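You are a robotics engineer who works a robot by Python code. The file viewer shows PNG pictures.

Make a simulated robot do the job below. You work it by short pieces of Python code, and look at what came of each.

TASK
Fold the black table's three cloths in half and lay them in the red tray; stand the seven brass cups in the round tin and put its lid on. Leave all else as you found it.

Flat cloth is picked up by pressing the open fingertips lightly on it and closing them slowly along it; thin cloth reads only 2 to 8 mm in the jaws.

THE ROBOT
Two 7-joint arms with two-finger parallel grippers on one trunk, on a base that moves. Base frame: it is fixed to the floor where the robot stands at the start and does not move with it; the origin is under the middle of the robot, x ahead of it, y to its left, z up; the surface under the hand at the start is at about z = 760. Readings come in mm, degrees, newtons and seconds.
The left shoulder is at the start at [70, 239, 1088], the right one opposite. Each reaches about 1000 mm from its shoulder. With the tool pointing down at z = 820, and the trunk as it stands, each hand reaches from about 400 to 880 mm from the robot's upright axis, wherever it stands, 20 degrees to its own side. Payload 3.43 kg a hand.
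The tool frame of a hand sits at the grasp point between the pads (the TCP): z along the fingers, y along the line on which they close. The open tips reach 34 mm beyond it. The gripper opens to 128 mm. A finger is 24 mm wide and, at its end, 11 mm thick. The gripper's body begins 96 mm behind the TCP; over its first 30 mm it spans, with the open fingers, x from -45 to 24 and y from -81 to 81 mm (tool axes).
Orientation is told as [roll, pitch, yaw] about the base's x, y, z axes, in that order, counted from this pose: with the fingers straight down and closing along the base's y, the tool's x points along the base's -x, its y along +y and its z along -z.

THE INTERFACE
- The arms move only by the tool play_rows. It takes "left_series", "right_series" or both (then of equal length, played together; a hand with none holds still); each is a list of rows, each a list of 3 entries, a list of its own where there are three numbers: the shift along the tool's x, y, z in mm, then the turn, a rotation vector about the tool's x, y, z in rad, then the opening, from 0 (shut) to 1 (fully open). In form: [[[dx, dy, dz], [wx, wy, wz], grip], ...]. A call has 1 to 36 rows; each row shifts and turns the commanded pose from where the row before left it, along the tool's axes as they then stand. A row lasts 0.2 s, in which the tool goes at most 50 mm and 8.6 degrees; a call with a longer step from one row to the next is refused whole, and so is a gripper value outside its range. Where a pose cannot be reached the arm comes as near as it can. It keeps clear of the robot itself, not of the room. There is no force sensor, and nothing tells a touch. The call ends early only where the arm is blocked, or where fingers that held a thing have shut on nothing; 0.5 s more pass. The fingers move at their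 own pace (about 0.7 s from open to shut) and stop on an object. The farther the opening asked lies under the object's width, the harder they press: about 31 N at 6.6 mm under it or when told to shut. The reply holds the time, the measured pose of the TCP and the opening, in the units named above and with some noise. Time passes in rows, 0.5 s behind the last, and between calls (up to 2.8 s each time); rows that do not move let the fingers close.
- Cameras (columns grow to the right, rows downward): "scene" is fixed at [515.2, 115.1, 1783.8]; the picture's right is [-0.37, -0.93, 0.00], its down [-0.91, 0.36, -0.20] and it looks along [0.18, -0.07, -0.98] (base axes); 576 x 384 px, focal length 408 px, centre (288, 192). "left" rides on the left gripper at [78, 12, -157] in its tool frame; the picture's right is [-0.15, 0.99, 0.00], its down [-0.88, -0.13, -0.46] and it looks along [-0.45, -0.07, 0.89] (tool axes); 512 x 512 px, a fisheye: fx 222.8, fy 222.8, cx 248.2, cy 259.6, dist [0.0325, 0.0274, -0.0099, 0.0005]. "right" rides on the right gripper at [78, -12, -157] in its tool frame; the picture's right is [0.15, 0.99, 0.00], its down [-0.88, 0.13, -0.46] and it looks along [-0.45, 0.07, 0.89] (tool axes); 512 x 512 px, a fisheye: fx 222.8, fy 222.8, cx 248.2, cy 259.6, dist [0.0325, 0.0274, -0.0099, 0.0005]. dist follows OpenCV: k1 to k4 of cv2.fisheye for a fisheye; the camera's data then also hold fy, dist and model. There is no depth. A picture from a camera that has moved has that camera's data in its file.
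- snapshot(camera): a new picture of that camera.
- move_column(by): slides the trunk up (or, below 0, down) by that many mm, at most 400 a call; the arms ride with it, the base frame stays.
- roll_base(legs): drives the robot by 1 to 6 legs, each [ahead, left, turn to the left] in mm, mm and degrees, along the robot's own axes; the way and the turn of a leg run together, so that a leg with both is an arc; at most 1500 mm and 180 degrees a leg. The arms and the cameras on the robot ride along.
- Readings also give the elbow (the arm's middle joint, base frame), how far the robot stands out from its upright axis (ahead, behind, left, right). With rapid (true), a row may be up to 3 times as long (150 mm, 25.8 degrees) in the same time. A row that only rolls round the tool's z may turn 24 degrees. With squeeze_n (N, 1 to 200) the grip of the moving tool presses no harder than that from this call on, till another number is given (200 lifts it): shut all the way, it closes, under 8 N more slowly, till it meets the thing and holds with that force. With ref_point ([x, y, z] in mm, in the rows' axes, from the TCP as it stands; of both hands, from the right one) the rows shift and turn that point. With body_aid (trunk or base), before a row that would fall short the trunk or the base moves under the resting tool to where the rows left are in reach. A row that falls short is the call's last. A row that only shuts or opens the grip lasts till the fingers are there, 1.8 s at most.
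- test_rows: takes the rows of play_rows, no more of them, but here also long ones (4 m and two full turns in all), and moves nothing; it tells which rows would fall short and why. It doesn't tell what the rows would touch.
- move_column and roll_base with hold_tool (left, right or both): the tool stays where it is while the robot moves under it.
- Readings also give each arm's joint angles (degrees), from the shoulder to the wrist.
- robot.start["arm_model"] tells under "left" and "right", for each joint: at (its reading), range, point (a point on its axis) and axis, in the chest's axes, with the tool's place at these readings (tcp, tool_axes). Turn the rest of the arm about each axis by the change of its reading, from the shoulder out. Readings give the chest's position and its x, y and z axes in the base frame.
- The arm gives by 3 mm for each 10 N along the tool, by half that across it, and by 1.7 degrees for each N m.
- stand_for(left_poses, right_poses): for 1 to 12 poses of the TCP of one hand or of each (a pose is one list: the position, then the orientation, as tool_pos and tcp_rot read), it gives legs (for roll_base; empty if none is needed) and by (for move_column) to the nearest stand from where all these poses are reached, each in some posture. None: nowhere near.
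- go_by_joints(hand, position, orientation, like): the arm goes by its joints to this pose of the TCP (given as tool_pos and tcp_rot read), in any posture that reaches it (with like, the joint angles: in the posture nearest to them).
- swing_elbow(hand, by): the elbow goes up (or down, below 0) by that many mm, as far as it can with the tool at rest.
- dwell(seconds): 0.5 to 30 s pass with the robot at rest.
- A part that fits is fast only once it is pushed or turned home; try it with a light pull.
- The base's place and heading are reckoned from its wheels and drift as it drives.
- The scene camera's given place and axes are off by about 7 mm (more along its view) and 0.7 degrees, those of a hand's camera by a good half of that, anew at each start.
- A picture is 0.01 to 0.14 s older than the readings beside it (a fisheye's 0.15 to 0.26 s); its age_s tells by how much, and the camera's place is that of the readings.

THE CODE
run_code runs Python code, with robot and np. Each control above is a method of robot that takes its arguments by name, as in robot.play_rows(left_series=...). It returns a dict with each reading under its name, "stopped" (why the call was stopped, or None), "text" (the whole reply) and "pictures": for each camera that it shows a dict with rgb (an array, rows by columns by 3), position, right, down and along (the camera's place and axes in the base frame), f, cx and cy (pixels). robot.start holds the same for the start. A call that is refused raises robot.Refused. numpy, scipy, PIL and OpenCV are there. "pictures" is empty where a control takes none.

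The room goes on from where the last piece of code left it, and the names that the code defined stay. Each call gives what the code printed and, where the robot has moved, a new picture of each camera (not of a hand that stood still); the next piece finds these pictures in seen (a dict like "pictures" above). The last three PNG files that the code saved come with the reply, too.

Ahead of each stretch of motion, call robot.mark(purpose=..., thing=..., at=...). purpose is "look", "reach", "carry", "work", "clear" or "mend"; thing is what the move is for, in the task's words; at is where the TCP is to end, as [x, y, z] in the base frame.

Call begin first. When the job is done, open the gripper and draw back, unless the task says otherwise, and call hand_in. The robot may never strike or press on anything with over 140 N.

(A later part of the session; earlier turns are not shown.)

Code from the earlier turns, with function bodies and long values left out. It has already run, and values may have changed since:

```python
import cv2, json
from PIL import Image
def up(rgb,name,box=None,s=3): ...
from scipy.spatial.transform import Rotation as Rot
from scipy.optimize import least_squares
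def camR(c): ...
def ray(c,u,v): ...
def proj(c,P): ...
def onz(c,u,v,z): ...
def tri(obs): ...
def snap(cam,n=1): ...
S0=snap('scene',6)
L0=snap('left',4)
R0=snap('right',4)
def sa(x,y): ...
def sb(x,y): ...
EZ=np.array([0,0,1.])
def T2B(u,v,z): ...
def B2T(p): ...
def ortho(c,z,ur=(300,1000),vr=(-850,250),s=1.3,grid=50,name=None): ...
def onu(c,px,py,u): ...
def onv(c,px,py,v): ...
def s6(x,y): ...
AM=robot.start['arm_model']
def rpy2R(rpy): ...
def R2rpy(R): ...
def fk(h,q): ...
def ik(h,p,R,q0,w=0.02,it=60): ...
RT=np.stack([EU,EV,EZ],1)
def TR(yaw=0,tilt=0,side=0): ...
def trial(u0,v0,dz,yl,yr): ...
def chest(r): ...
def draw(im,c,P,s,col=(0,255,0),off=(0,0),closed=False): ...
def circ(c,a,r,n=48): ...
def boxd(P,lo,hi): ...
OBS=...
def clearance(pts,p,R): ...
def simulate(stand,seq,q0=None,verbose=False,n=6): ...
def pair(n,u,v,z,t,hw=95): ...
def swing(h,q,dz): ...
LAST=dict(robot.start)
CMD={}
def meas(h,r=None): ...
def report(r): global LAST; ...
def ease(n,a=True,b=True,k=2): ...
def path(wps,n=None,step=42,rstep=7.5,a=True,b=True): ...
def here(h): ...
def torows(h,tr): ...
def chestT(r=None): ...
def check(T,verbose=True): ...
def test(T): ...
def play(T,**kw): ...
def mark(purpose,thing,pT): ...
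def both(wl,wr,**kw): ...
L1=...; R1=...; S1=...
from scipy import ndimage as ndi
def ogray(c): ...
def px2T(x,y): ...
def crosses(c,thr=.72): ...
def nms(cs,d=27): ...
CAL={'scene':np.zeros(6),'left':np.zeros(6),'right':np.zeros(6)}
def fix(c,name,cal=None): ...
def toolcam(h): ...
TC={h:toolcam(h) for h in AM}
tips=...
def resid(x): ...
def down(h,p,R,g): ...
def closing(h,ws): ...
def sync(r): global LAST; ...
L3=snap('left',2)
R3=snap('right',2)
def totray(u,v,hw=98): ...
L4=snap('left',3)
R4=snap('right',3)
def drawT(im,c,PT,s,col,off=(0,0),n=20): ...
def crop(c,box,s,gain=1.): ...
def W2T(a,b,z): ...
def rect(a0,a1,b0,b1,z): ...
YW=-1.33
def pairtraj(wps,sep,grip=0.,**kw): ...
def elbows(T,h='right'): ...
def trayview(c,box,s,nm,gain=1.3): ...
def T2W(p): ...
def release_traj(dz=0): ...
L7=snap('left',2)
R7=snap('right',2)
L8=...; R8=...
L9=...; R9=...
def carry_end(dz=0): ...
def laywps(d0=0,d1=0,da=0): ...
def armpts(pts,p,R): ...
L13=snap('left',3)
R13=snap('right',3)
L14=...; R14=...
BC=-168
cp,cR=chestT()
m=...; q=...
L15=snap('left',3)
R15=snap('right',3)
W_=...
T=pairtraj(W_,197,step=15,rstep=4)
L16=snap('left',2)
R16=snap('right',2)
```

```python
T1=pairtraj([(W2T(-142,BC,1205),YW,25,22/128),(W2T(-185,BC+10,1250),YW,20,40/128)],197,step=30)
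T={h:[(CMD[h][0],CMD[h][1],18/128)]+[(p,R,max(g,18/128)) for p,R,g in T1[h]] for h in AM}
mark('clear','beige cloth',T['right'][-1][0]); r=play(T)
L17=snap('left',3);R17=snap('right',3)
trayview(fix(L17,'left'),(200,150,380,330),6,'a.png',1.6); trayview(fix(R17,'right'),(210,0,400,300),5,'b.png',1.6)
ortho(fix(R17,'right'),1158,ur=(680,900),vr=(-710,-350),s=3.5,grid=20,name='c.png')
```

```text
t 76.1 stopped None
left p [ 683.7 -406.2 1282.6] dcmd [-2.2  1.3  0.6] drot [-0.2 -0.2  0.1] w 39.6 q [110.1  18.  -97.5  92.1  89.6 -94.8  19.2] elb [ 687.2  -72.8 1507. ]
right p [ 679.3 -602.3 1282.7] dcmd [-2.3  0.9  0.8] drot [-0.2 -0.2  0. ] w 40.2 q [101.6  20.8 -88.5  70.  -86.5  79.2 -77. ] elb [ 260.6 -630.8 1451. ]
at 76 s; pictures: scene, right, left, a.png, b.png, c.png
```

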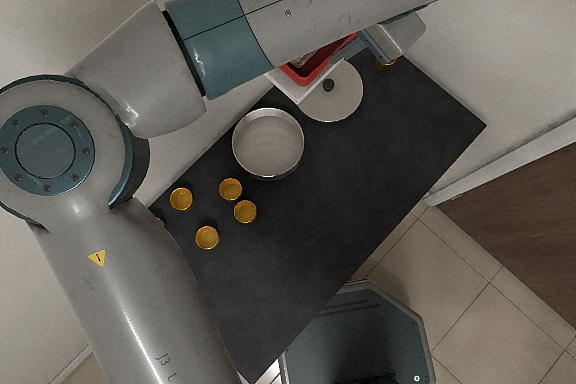

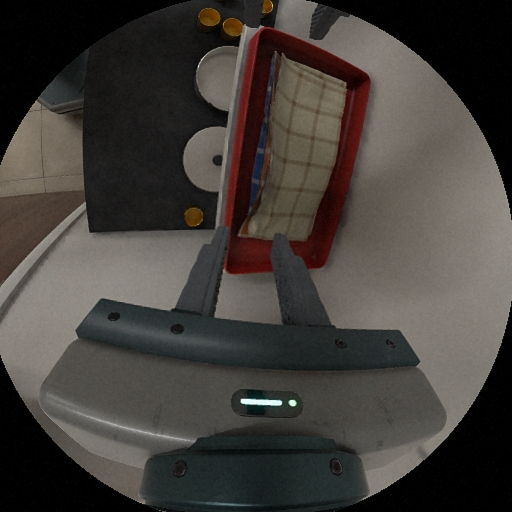

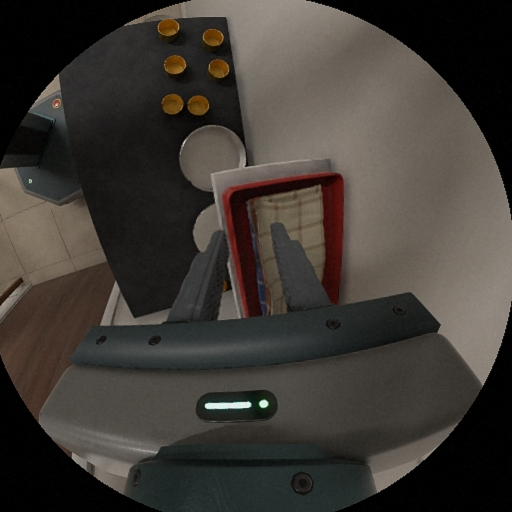

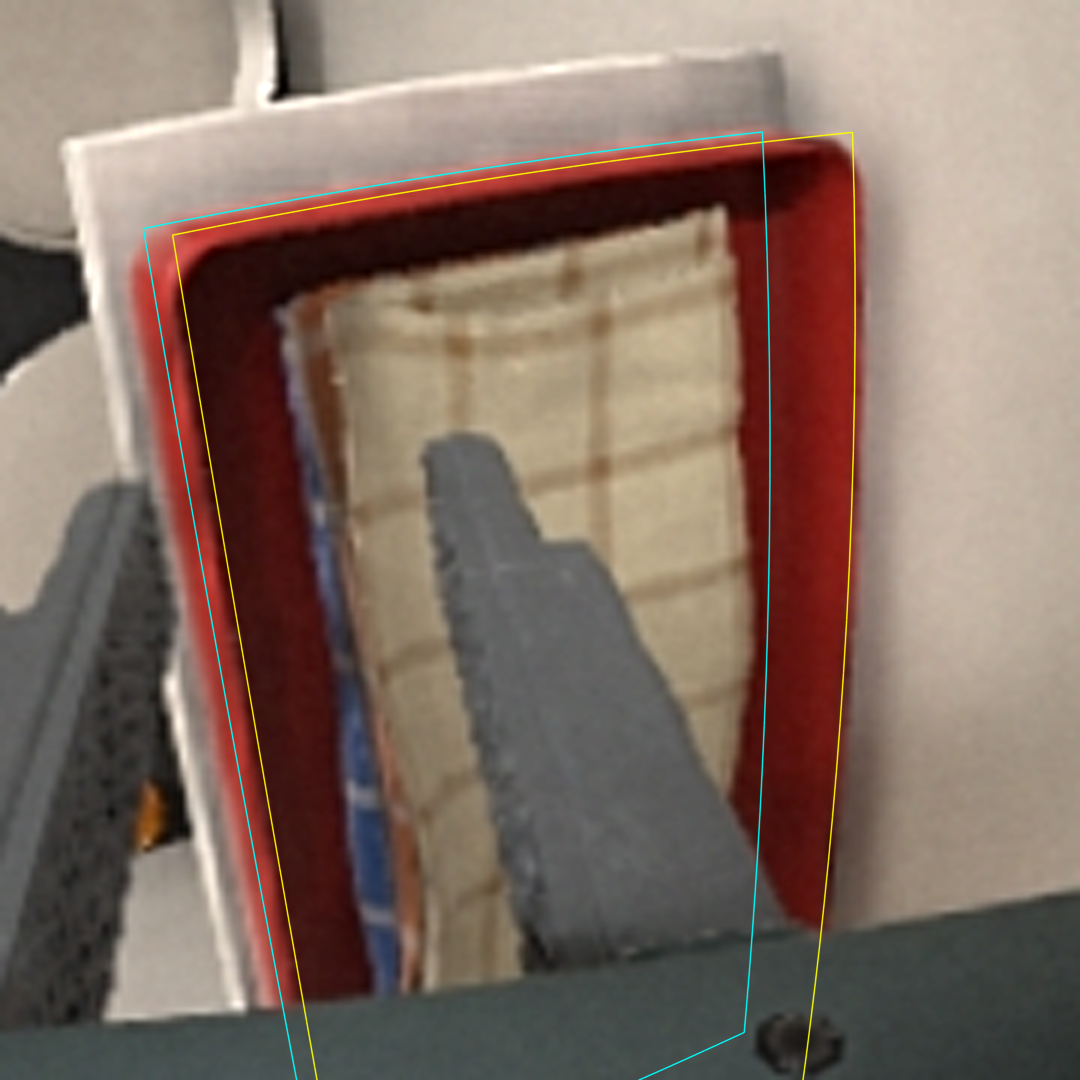

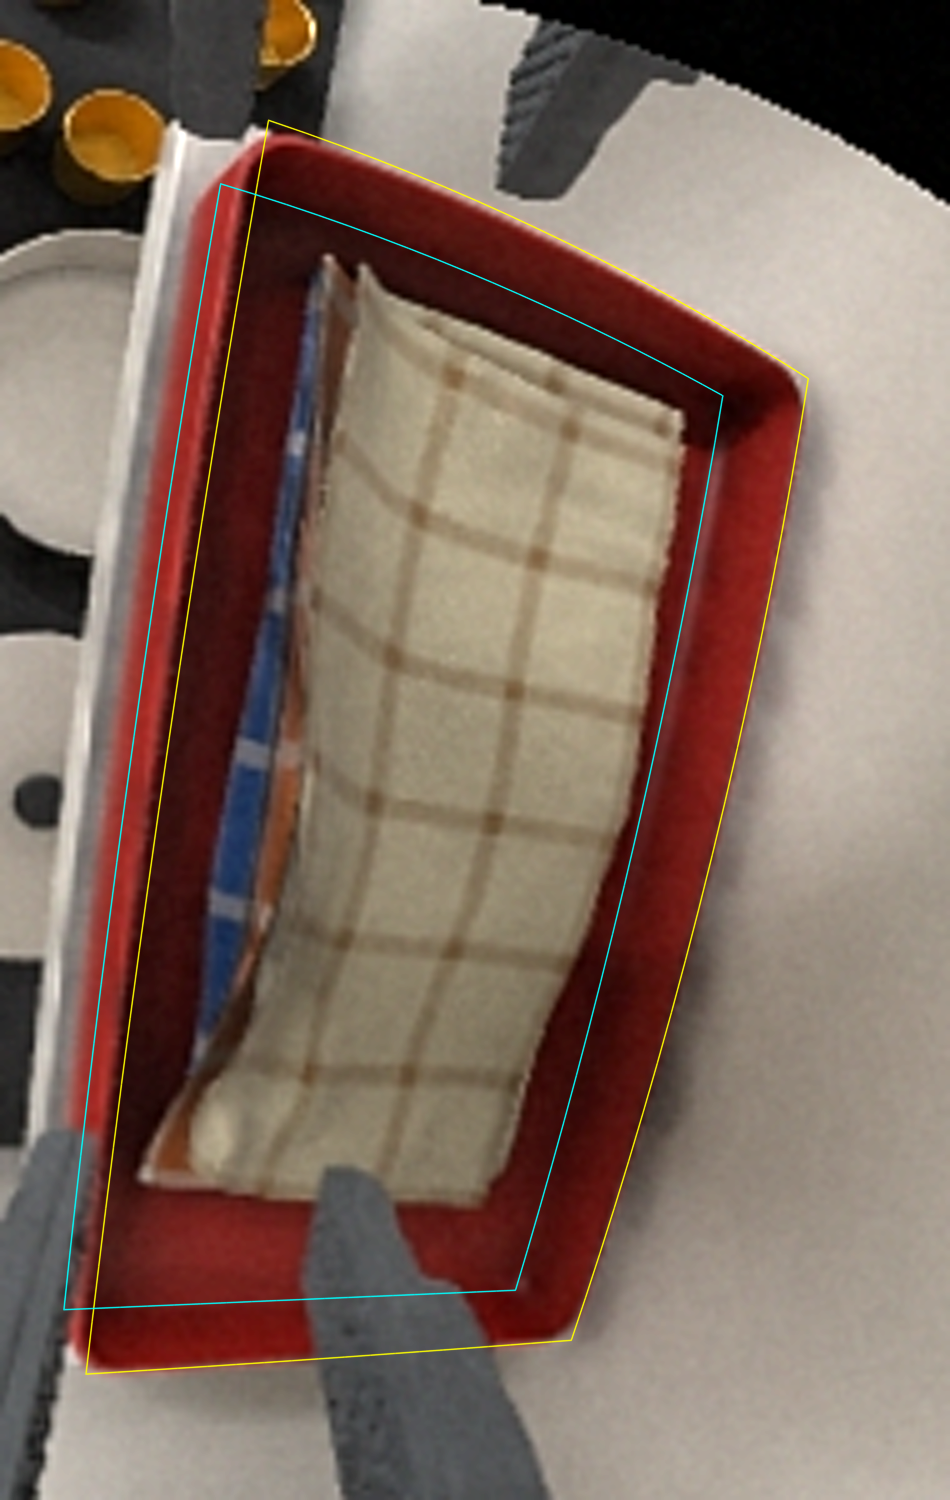

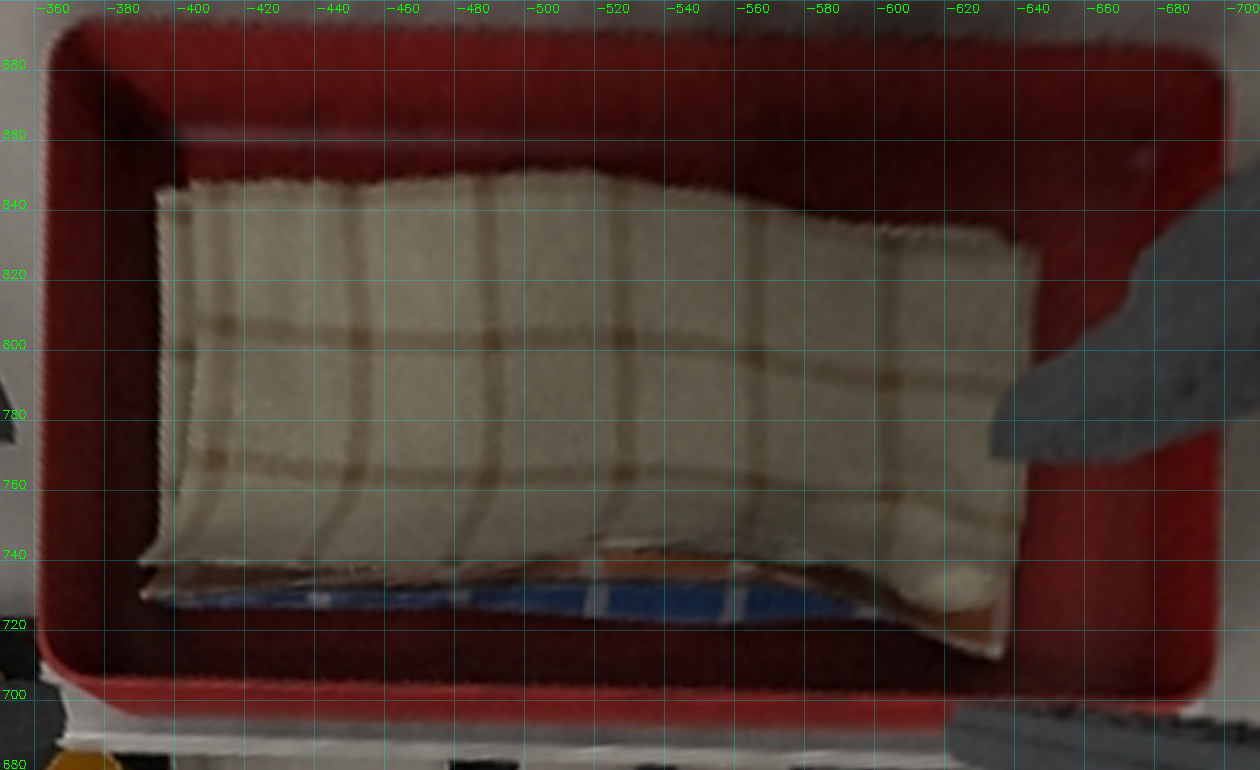

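```python
L17c=fix(L17,'left');R17c=fix(R17,'right')
for a,b in (((328,308),(362,264)),((352,520),(337,440)),((384,670),(312,600)),((420,818),(305,770)),((460,347),(454,377)),((600,322),(570,430)),((598,468),(540,558)),((724,208),(682,412))):
    p,e=tri([(L17c,200+a[0]/6-.5,150+a[1]/6-.5),(R17c,210+b[0]/5-.5,b[1]/5-.5)]); print(T2W(B2T(p)),e)
CUPS={'A':[717,68],'B':[717,-50],'C':[829,22],'D':[829,-78],'E':[756,-181],'F':[690,-161],'G':[697,-722]}
def cylov(im,c,box,s,u,v,r,z0,z1,col=(0,255,0)):
    for z in (z0,z1): draw(im,c,circ(T2B(u,v,z),EZ,r),s,col,box[:2])
R1c=fix(R1,'right');R8c=fix(R8,'right');L8c=fix(L8,'left');L1c=fix(L1,'left')
im=crop(R8c,(320,90,512,340),6,1.7); Image.fromarray(im).save('a.png')
im=crop(fix(R9,'right'),(360,90,512,370),5,2); Image.fromarray(im).save('b.png')
im=crop(fix(L14,'left'),(380,140,512,330),7,2); Image.fromarray(im).save('c.png')
```

```text
[-147.1  -45.1 1165.8] [array([-0.4,  0. ]), array([0.4, 0.1])]
[-148.3  -92.7 1169.1] [array([0.1, 0. ]), array([-0.1, -0. ])]
[-145.5 -132.4 1166.9] [array([-0.8, -0. ]), array([0.9, 0.2])]
[-141.8 -174.  1170.7] [array([-0.7, -0. ]), array([0.8, 0.2])]
[-113.   -62.1 1157.5] [array([-0.3, -0. ]), array([0.4, 0.1])]
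[ -74.1  -63.3 1156.5] [array([-0.3, -0. ]), array([0.3, 0.1])]
[ -75.5 -101.4 1154.5] [array([-0.1, -0. ]), array([0.1, 0. ])]
[ -32.6  -40.8 1152.7] [array([-0.5, -0. ]), array([0.5, 0.2])]
at 76 s; pictures: a.png, b.png, c.png
```

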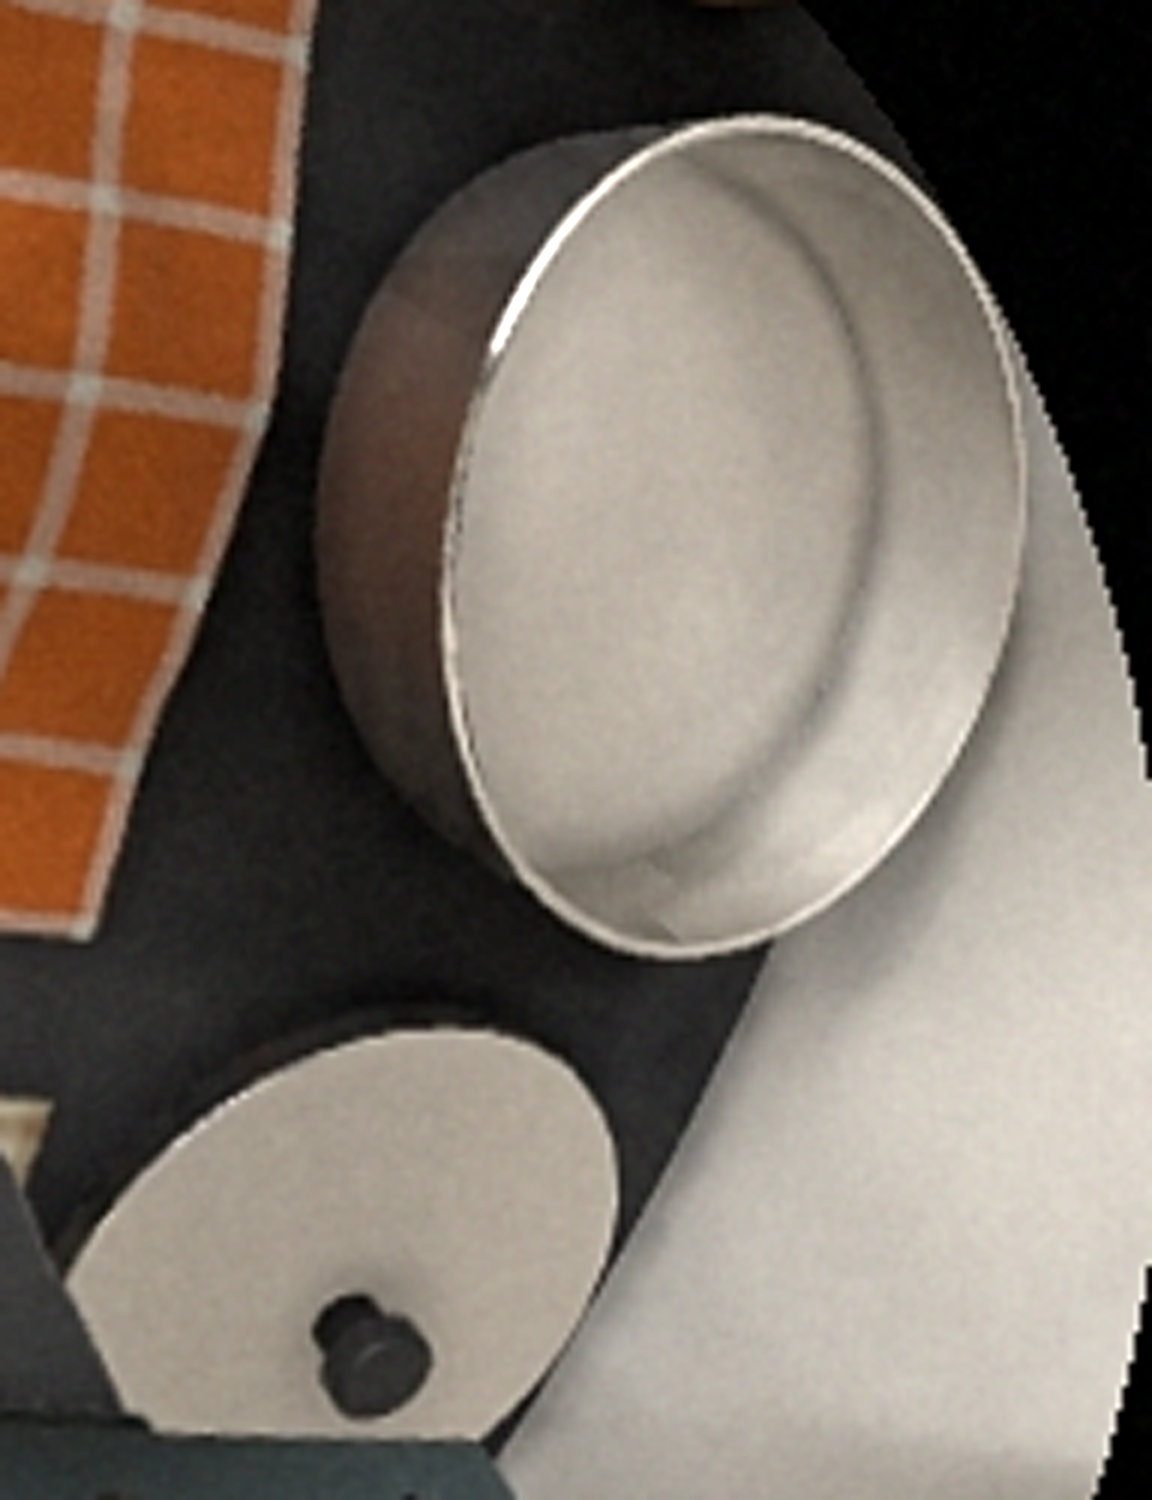

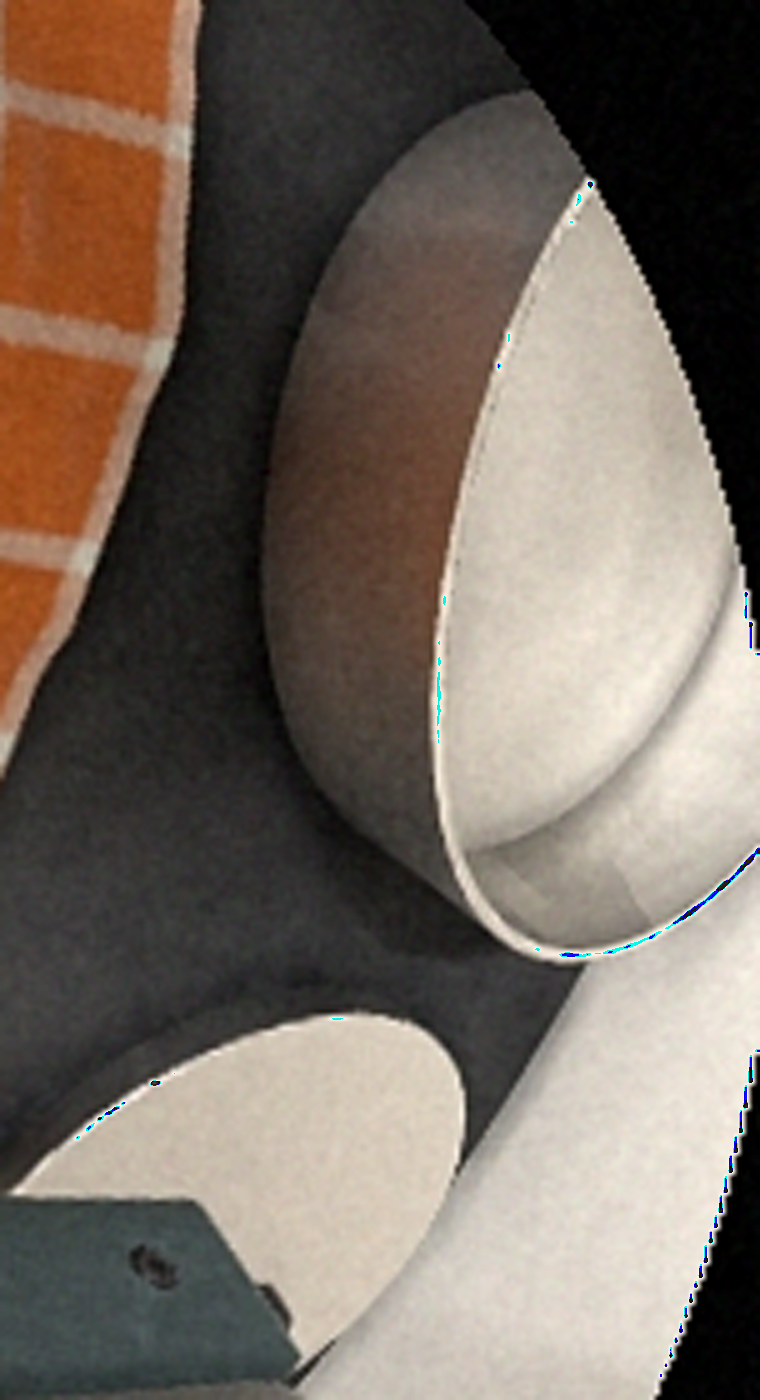

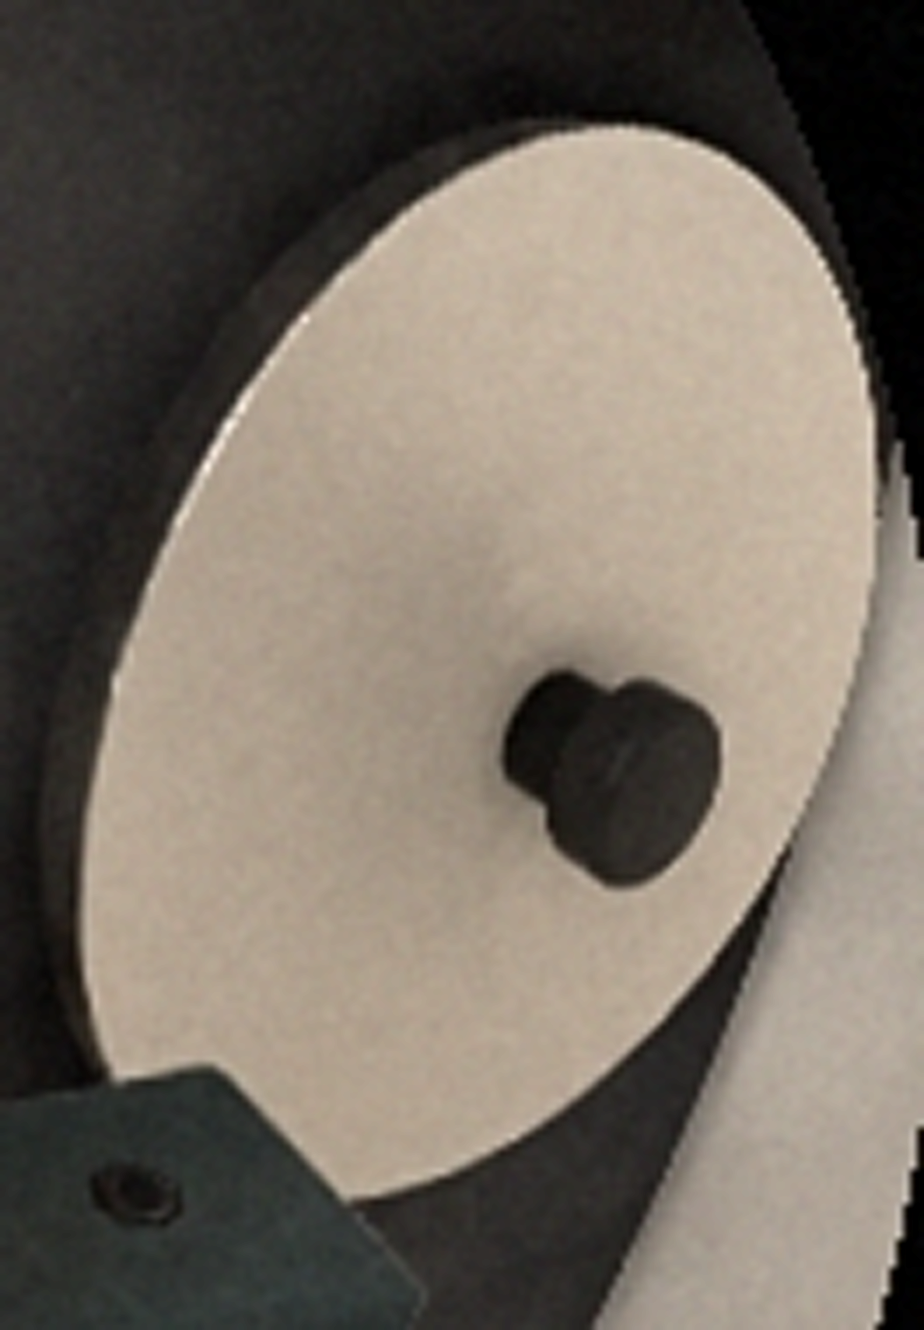

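```python
VW={'S0':('scene',S0,0),'S1':('scene',S1,0),'L0':('left',L0,1),'R0':('right',R0,1),'L1':('left',L1,1),'R1':('right',R1,1),'L3':('left',L3,1),'R3':('right',R3,1),
    'L4':('left',L4,0),'R4':('right',R4,0),'L8':('left',L8,0),'R8':('right',R8,0),'L9':('left',L9,0),'R9':('right',R9,0),'L13':('left',L13,0),'R13':('right',R13,0),'R14':('right',R14,0),'L14':('left',L14,0),'L7':('left',L7,0),'R7':('right',R7,0)}
# grid crossings
GP={}; GO=[]
for k in ('S0','R1','R8','R13','L1','L8','L13','R4','R3','L0','R0','R7','L7'):
    n,c,pre=VW[k]; cc=fix(c,n)
    for name,p,px,sc in nms(crosses(cc,.72)):
        if name=='blue' and k not in('S0','R1','L1','L0','R0'): continue
        if name=='or' and k in ('R13','L13'): continue
        if k=='S0': GP[len(GP)]=p; GO.append((k,len(GP)-1,px)); continue
        d=[np.linalg.norm(p-GP[j]) for j in GP]; j=int(np.argmin(d))
        if d[j]<7: GO.append((k,j,px))
cnt=np.bincount([o[1] for o in GO],minlength=len(GP)); GO=[o for o in GO if cnt[o[1]]>=3]; gids=sorted(set(o[1] for o in GO))
print(len(gids),{k:sum(o[0]==k for o in GO) for k in VW})
def toolmask(c,n):
    m=np.zeros((512,512),np.uint8); cv2.circle(m,(248,259),252,1,-1)
    if n=='left': cv2.fillPoly(m,[np.array([[0,340],[65,340],[80,320],[200,316],[415,288],[445,320],[512,380],[512,512],[0,512]])],0)
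    else: cv2.fillPoly(m,[np.array([[0,380],[70,330],[100,293],[250,318],[410,325],[425,360],[512,440],[512,512],[0,512]])],0)
    return m
def circpts(cx,n=40):
    t=np.linspace(0,2*np.pi,n,endpoint=False); return np.stack([cx[0]+cx[3]*np.cos(t),cx[1]+cx[3]*np.sin(t),cx[2]+0*t],1)
def edgeobs(cc,n,cx,mode,N=40,w=3.,chan='gold',thr=5):
    P=circpts(cx,N); px=proj(cc,P@RT.T); tg=np.roll(px,-1,0)-np.roll(px,1,0); nr=np.stack([tg[:,1],-tg[:,0]],1); nr/=np.linalg.norm(nr,axis=1)[:,None]
    if np.mean(np.sum(nr*(px-px.mean(0)),1))<0: nr=-nr
    im=cc['rgb'].astype(np.float32); g=im.mean(2) if chan!='gold' else (im[...,0]*.5+im[...,1]*.5)
    ts=np.arange(-w-2,w+2.01,.25); Q=px[:,None]+ts[None,:,None]*nr[:,None]
    pr=np.mean([ndi.map_coordinates(g,[(Q+o*np.stack([-nr[:,1],nr[:,0]],1)[:,None])[...,1],(Q+o*np.stack([-nr[:,1],nr[:,0]],1)[:,None])[...,0]],order=3,mode='nearest') for o in(-.7,0,.7)],0)
    if mode=='ridge': sc=np.minimum(pr[:,8:-8]-pr[:,2:-14],pr[:,8:-8]-pr[:,14:-2]); sc2=pr[:,8:-8]-.5*(pr[:,2:-14]+pr[:,14:-2])
    else: sc=pr[:,5:-11]-pr[:,11:-5]; sc2=sc
    tt=ts[8:-8]; out=[]; mk=toolmask(cc,n) if n!='scene' else np.ones(g.shape,np.uint8)
    for i in range(N):
        x,y=np.round(px[i]).astype(int)
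        if not(3<x<g.shape[1]-4 and 3<y<g.shape[0]-4) or not mk[y,x]: continue
        j=sc[i].argmax()
        if sc[i,j]<thr or j==0 or j==len(tt)-1: continue
        a,b,c_=sc[i,j-1:j+2]; d=.5*(a-c_)/(a-2*b+c_-1e-9)
        out.append((2*np.pi*i/N,px[i]+(tt[j]+d*.25)*nr[i],nr[i]))
    return out
CIR={k:np.array([v[0],v[1],806,26.5]) for k,v in CUPS.items()}; CIR['tin']=np.array([767,-329,822,90.]); CIR['lid']=np.array([760,-558,775,94.])
SEE={'A':'S1 L0 R0 L1 R1 L3 R3 L4','B':'S1 L0 R0 R1 L3 R3 L4 L8','C':'S1 L0 L1 R1 L3 R3 L4','D':'S1 L0 L1 R1 L3 R3 L4 R4','E':'S1 R1 L3 R3 L4 R4 L8','F':'S1 R1 L3 R3 L8 L9','G':'S1 R13 R14 R7','tin':'S1 R3 R4 L4 R8 L8 R9 L7','lid':'S0 R4 L13 R13 L14 R8 R14'}
def mosaic(cams,name,keys=None):
    tiles=[]
    for k in keys or SEE:
        for v in SEE[k].split():
            cc=cams[v]; px=proj(cc,circpts(CIR[k])@RT.T); c0=px.mean(0); hw=max(np.ptp(px,axis=0).max()*.65,10); s=170/(2*hw)
            M=np.array([[s,0,85-s*c0[0]],[0,s,85-s*c0[1]]]); t=cv2.warpAffine(np.ascontiguousarray(cc['rgb']),M,(170,170),flags=cv2.INTER_CUBIC)
            for q in px: cv2.circle(t,tuple(np.round((q*s+M[:,2])*16).astype(int)),10,(0,255,0),-1,cv2.LINE_AA,4)
            cv2.putText(t,k+' '+v,(2,12),0,.45,(255,255,255),1); tiles.append(t)
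    while len(tiles)%9: tiles.append(np.zeros_like(tiles[0]))
    Image.fromarray(np.vstack([np.hstack(tiles[i:i+9]) for i in range(0,len(tiles),9)])).save(name)
cams={k:fix(v[1],v[0]) for k,v in VW.items()}
mosaic(cams,'a.png')
```

```text
77 {'S0': 77, 'S1': 0, 'L0': 72, 'R0': 57, 'L1': 12, 'R1': 33, 'L3': 0, 'R3': 9, 'L4': 0, 'R4': 19, 'L8': 14, 'R8': 31, 'L9': 0, 'R9': 0, 'L13': 8, 'R13': 25, 'R14': 0, 'L14': 0, 'L7': 49, 'R7': 51}
at 76 s; pictures: a.png
```

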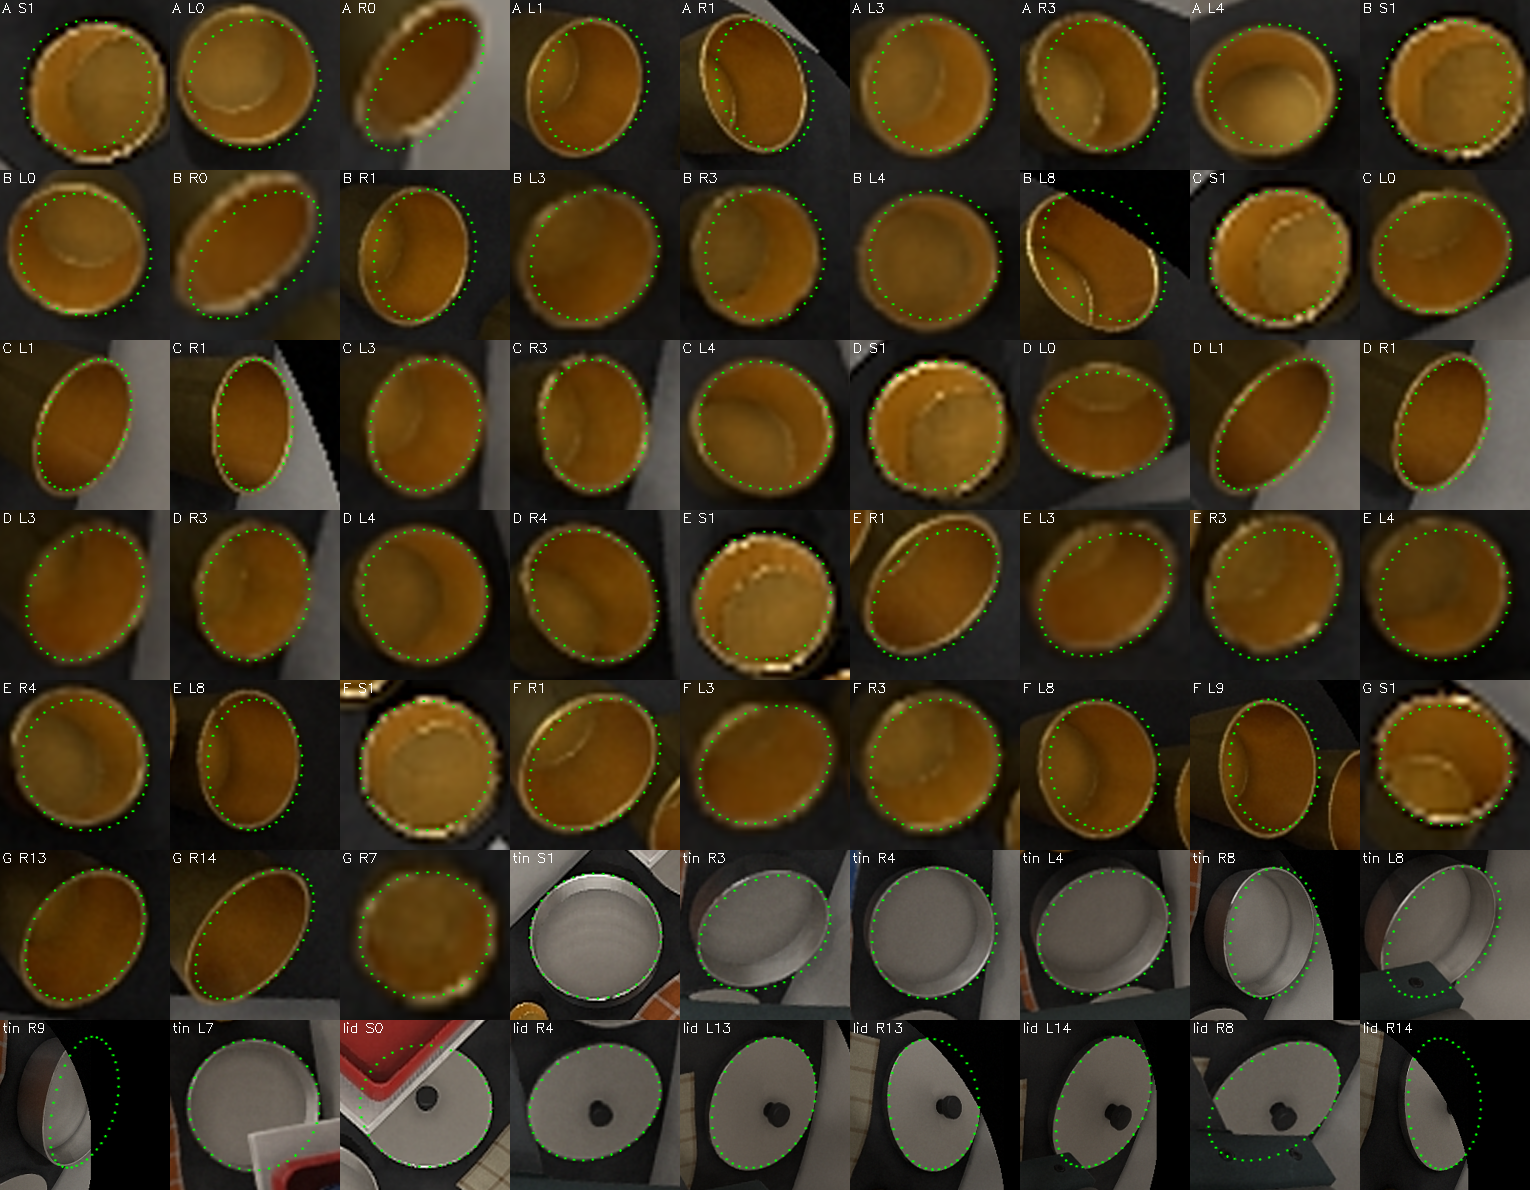

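```python
from scipy.sparse import lil_matrix
def edges(cc,n,k,cx,w,N=40):
    c2=dict(cc)
    if k not in('tin','lid'):
        im=cc['rgb'].astype(np.float32); g=im[...,0]*.6+im[...,1]*.4-im[...,2]; c2['rgb']=np.repeat(g[...,None],3,2)
        return edgeobs(c2,n,cx,'step',N,w,thr=8)
    return edgeobs(cc,n,cx,'ridge' if k=='tin' else 'step',N*2,w,'g',thr=4 if k=='tin' else 20)
vk=list(VW); ck=list(CIR); CAL0={k:v.copy() for k,v in CAL.items()}
def camset(x):
    cal={'scene':x[0:6],'left':x[6:12],'right':x[12:18]}; off=x[21:24]; dv=x[24:24+6*len(vk)].reshape(-1,6); out={}
    Ro=Rot.from_euler('z',off[2],degrees=True).as_matrix()
    for i,k in enumerate(vk):
        n,c,pre=VW[k]; cc=fix(c,n,{n:cal[n]+(dv[i] if n!='scene' else 0)})
        if pre:
            cc['position']=Ro@(cc['position']-[600,0,0])+[600+off[0],off[1],0]
            for a in('right','down','along'): cc[a]=Ro@cc[a]
        out[k]=cc
    return cal,out
n0=24+6*len(vk)
def circs(x):
    y=x[n0:n0+24]; C={k:np.array([y[2*i],y[2*i+1],y[14],y[15]]) for i,k in enumerate('ABCDEFG')}; C['tin']=y[16:20]; C['lid']=y[20:24]; return C
GOv={k:([gids.index(o[1]) for o in GO if o[0]==k],np.array([o[2] for o in GO if o[0]==k])) for k in vk}
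def resid2(x):
    cal,cs=camset(x); C=circs(x); P=x[n0+24:].reshape(-1,2); P=np.c_[P,np.full(len(P),x[18])]; out=[]
    for k in vk:
        if len(GOv[k][0]): out.append(((proj(cs[k],P[GOv[k][0]]@RT.T)-GOv[k][1])/.4).ravel())
    for (k,v),(t,q,nr) in EO.items():
        cx=C[k]; PP=np.stack([cx[0]+cx[3]*np.cos(t),cx[1]+cx[3]*np.sin(t),cx[2]+0*t],1)
        out.append(np.sum((proj(cs[v],PP@RT.T)-q)*nr,1)/.8)
    out.append([(x[18]-761.8)/.5]); out.append(x[21:24]/[3,3,.3])
    out.append(cal['scene']/[5,5,12,.5,.5,.5]); out.append(cal['left']/[3,3,4,.35,.35,.35]); out.append(cal['right']/[3,3,4,.35,.35,.35])
    out.append((x[24:n0].reshape(-1,6)/[.7,.7,.7,.08,.08,.08]).ravel())
    for h in AM:
        for sg,a,b in tips[h]: out.append((proj(fix(TC[h],h,cal),np.array([x[19],sg*x[20],34]))-[a,b])/.6)
    out.append([(x[19]-10)/3,(x[20]-30.5)/2])
    return np.concatenate(out)
CIR['tin']=np.array([765,-328,815,89.])
x=np.r_[CAL['scene'],CAL['left'],CAL['right'],762,12,31,np.zeros(3),np.zeros(6*len(vk)),np.array([[CUPS[k][0]-1,CUPS[k][1]] for k in 'ABCDEFG']).ravel(),805,27.5,CIR['tin'],CIR['lid'],np.array([GP[j][:2] for j in gids]).ravel()]
for it,w in enumerate((4,2.5,1.5)):
    cal,cs=camset(x); C=circs(x); EO={}
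    for k in SEE:
        for v in SEE[k].split():
            o=edges(cs[v],VW[v][0],k,C[k],w)
            if k=='lid' and v=='S0': o=[q for q in o if np.cos(q[0])<0.1]
            if len(o)>5: EO[(k,v)]=(np.array([q[0] for q in o]),np.array([q[1] for q in o]),np.array([q[2] for q in o]))
    sol=least_squares(resid2,x,loss='soft_l1',f_scale=.7,max_nfev=12); x=sol.x; print(np.sqrt(np.mean(sol.fun**2)),np.median(np.abs(sol.fun)))
cal,cams=camset(x); CIR=circs(x)
for n in cal: print(n,np.round(cal[n],2).tolist())
print('z',x[18:21],'off',np.round(x[21:24],2).tolist())
for k in CIR: print(k,np.round(CIR[k],2).tolist())
cov=np.linalg.inv(sol.jac.T@sol.jac); sd=np.sqrt(np.diag(cov)); print(np.round(sd[:24],2).tolist(),np.round(sd[n0:n0+24],2).tolist())
CAL={k:v.copy() for k,v in cal.items()}
mosaic(cams,'a.png')
```

```text
0.4840857958399703 0.23402519547788783
0.366312263971099 0.18349294167222752
0.3437917069875323 0.18239947938523315
scene [4.34, -3.22, -17.42, -0.19, 0.43, 0.58]
left [-0.49, 1.26, 7.13, 0.17, -0.05, -0.59]
right [-2.22, -1.82, 0.25, -0.32, -0.2, 0.06]
z [761.8  12.6  31.1] off [-1.57, -0.7, -0.09]
A [710.69, 66.91, 802.6, 28.1]
B [711.57, -52.16, 802.6, 28.1]
C [826.33, 20.93, 802.6, 28.1]
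D [826.4, -78.2, 802.6, 28.1]
E [752.87, -178.16, 802.6, 28.1]
F [686.85, -162.02, 802.6, 28.1]
G [696.79, -724.86, 802.6, 28.1]
tin [766.06, -330.71, 809.9, 89.96]
lid [759.59, -559.62, 770.86, 96.36]
[2.89, 2.83, 1.32, 0.15, 0.15, 0.09, 0.49, 0.83, 0.8, 0.07, 0.07, 0.09, 0.51, 0.8, 0.72, 0.07, 0.08, 0.08, 0.49, 0.92, 0.45, 0.73, 0.74, 0.06] [0.89, 0.99, 0.76, 0.91, 0.91, 0.96, 0.81, 0.9, 0.67, 0.86, 0.65, 0.87, 0.74, 0.88, 0.61, 0.05, 0.61, 0.82, 0.69, 0.15, 0.66, 0.82, 0.71, 0.18]
at 76 s; pictures: a.png
```

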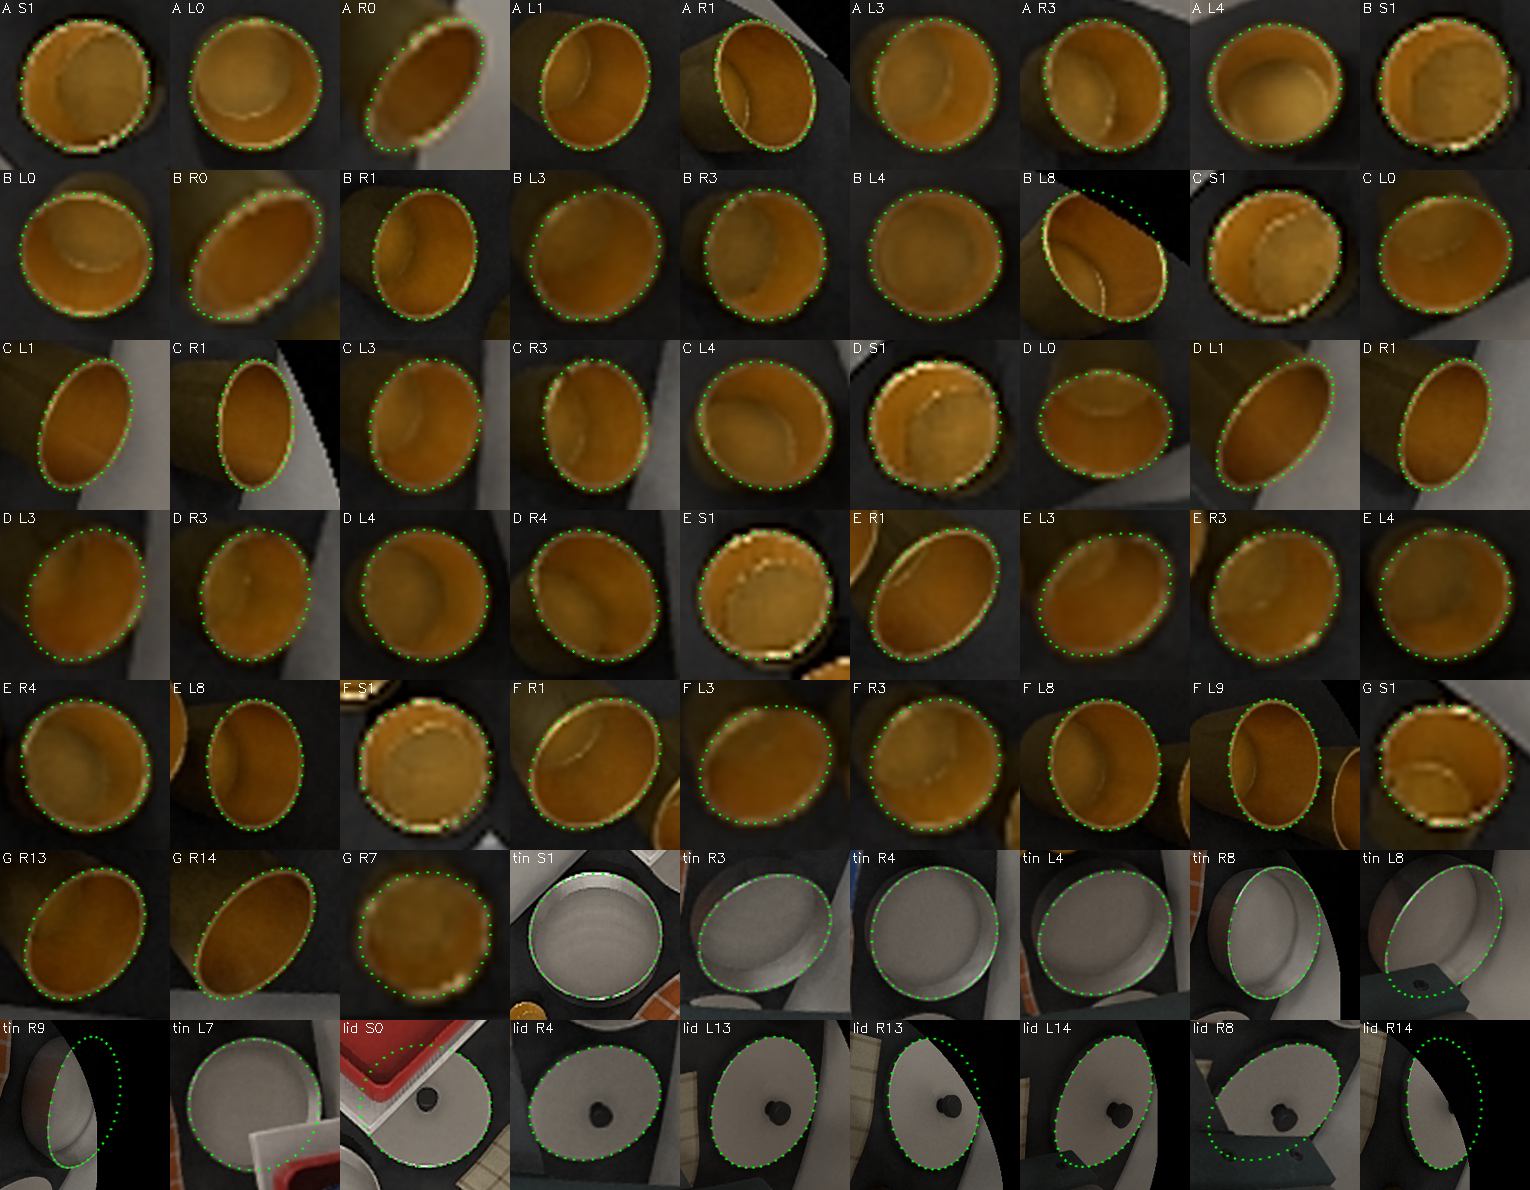

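```python
tl=fix(TC['left'],'left')
for nm,(a,b) in {'tipL':(492,364),'stepL0':(479,432),'stepL1':(450,438),'upL':(378,716),'tipR':(611,348),'stepR0':(625,410),'stepR1':(650,413),'upR':(725,686)}.items():
    d=ray(tl,110+a/4-.5,140+b/4-.5); print(nm,[tl['position']+d*(xx-tl['position'][0])/d[0] for xx in (12,10)])
ims=[]
for v in ('L14','L13','R13','R8'):
    cc=cams[v]; c0=proj(cc,T2B(759.6,-559.6,785)); box=(int(c0[0]-24),int(c0[1]-24),int(c0[0]+24),int(c0[1]+24)); im=crop(cc,box,14,2.2)
    for r_,z in ((11,771),(16,786),(16,797)): draw(im,cc,circ(T2B(759.6,-559.6,z),EZ,r_),14,(0,255,0),box[:2])
    ims.append(im[:660,:660])
Image.fromarray(np.vstack([np.hstack(ims[:2]),np.hstack(ims[2:])])).save('a.png')
ims=[]
for v,k in (('R1','B'),('L9','F'),('L1','A'),('R14','G')):
    cc=cams[v]; c0=proj(cc,T2B(*CIR[k][:2],783)); box=(int(c0[0]-44),int(c0[1]-44),int(c0[0]+44),int(c0[1]+44)); im=crop(cc,box,8,2.)
    for r_,z,col in ((28,760,(0,255,0)),(28,802.6,(0,255,0)),(26,802.6,(0,255,255)),(26,763,(0,255,255))): draw(im,cc,circ(T2B(*CIR[k][:2],z),EZ,r_),8,col,box[:2])
    ims.append(im)
Image.fromarray(np.vstack([np.hstack(ims[:2]),np.hstack(ims[2:])])).save('b.png')
cc=cams['R8']; box=(360,100,500,260); im=crop(cc,box,8,1.5)
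for r_,z,col in ((91.3,760,(0,255,0)),(91.3,810,(0,255,0)),(88.5,810,(0,255,255)),(88.5,763,(0,255,255))): draw(im,cc,circ(T2B(*CIR['tin'][:2],z),EZ,r_,96),8,col,box[:2])
Image.fromarray(im).save('c.png')
```

```text
tipL [array([ 12. , -13.1,  29.8]), array([ 10. , -13.9,  35.7])]
stepL0 [array([ 12. , -13. ,  -6.8]), array([ 10. , -13.7,  -2.1])]
stepL1 [array([ 12. , -18.2,  -7.8]), array([ 10. , -19.1,  -3.1])]
upL [array([ 12. , -18.3, -80.8]), array([ 10. , -19.2, -78.5])]
tipR [array([12. , 12.8, 30.1]), array([10. , 12.9, 36. ])]
stepR0 [array([12. , 13.4, -5.2]), array([10. , 13.5, -0.4])]
stepR1 [array([12. , 17.7, -7.9]), array([10. , 17.9, -3.3])]
upR [array([ 12. ,  18.9, -81.7]), array([ 10. ,  19.2, -79.4])]
at 76 s; pictures: a.png, b.png, c.png
```

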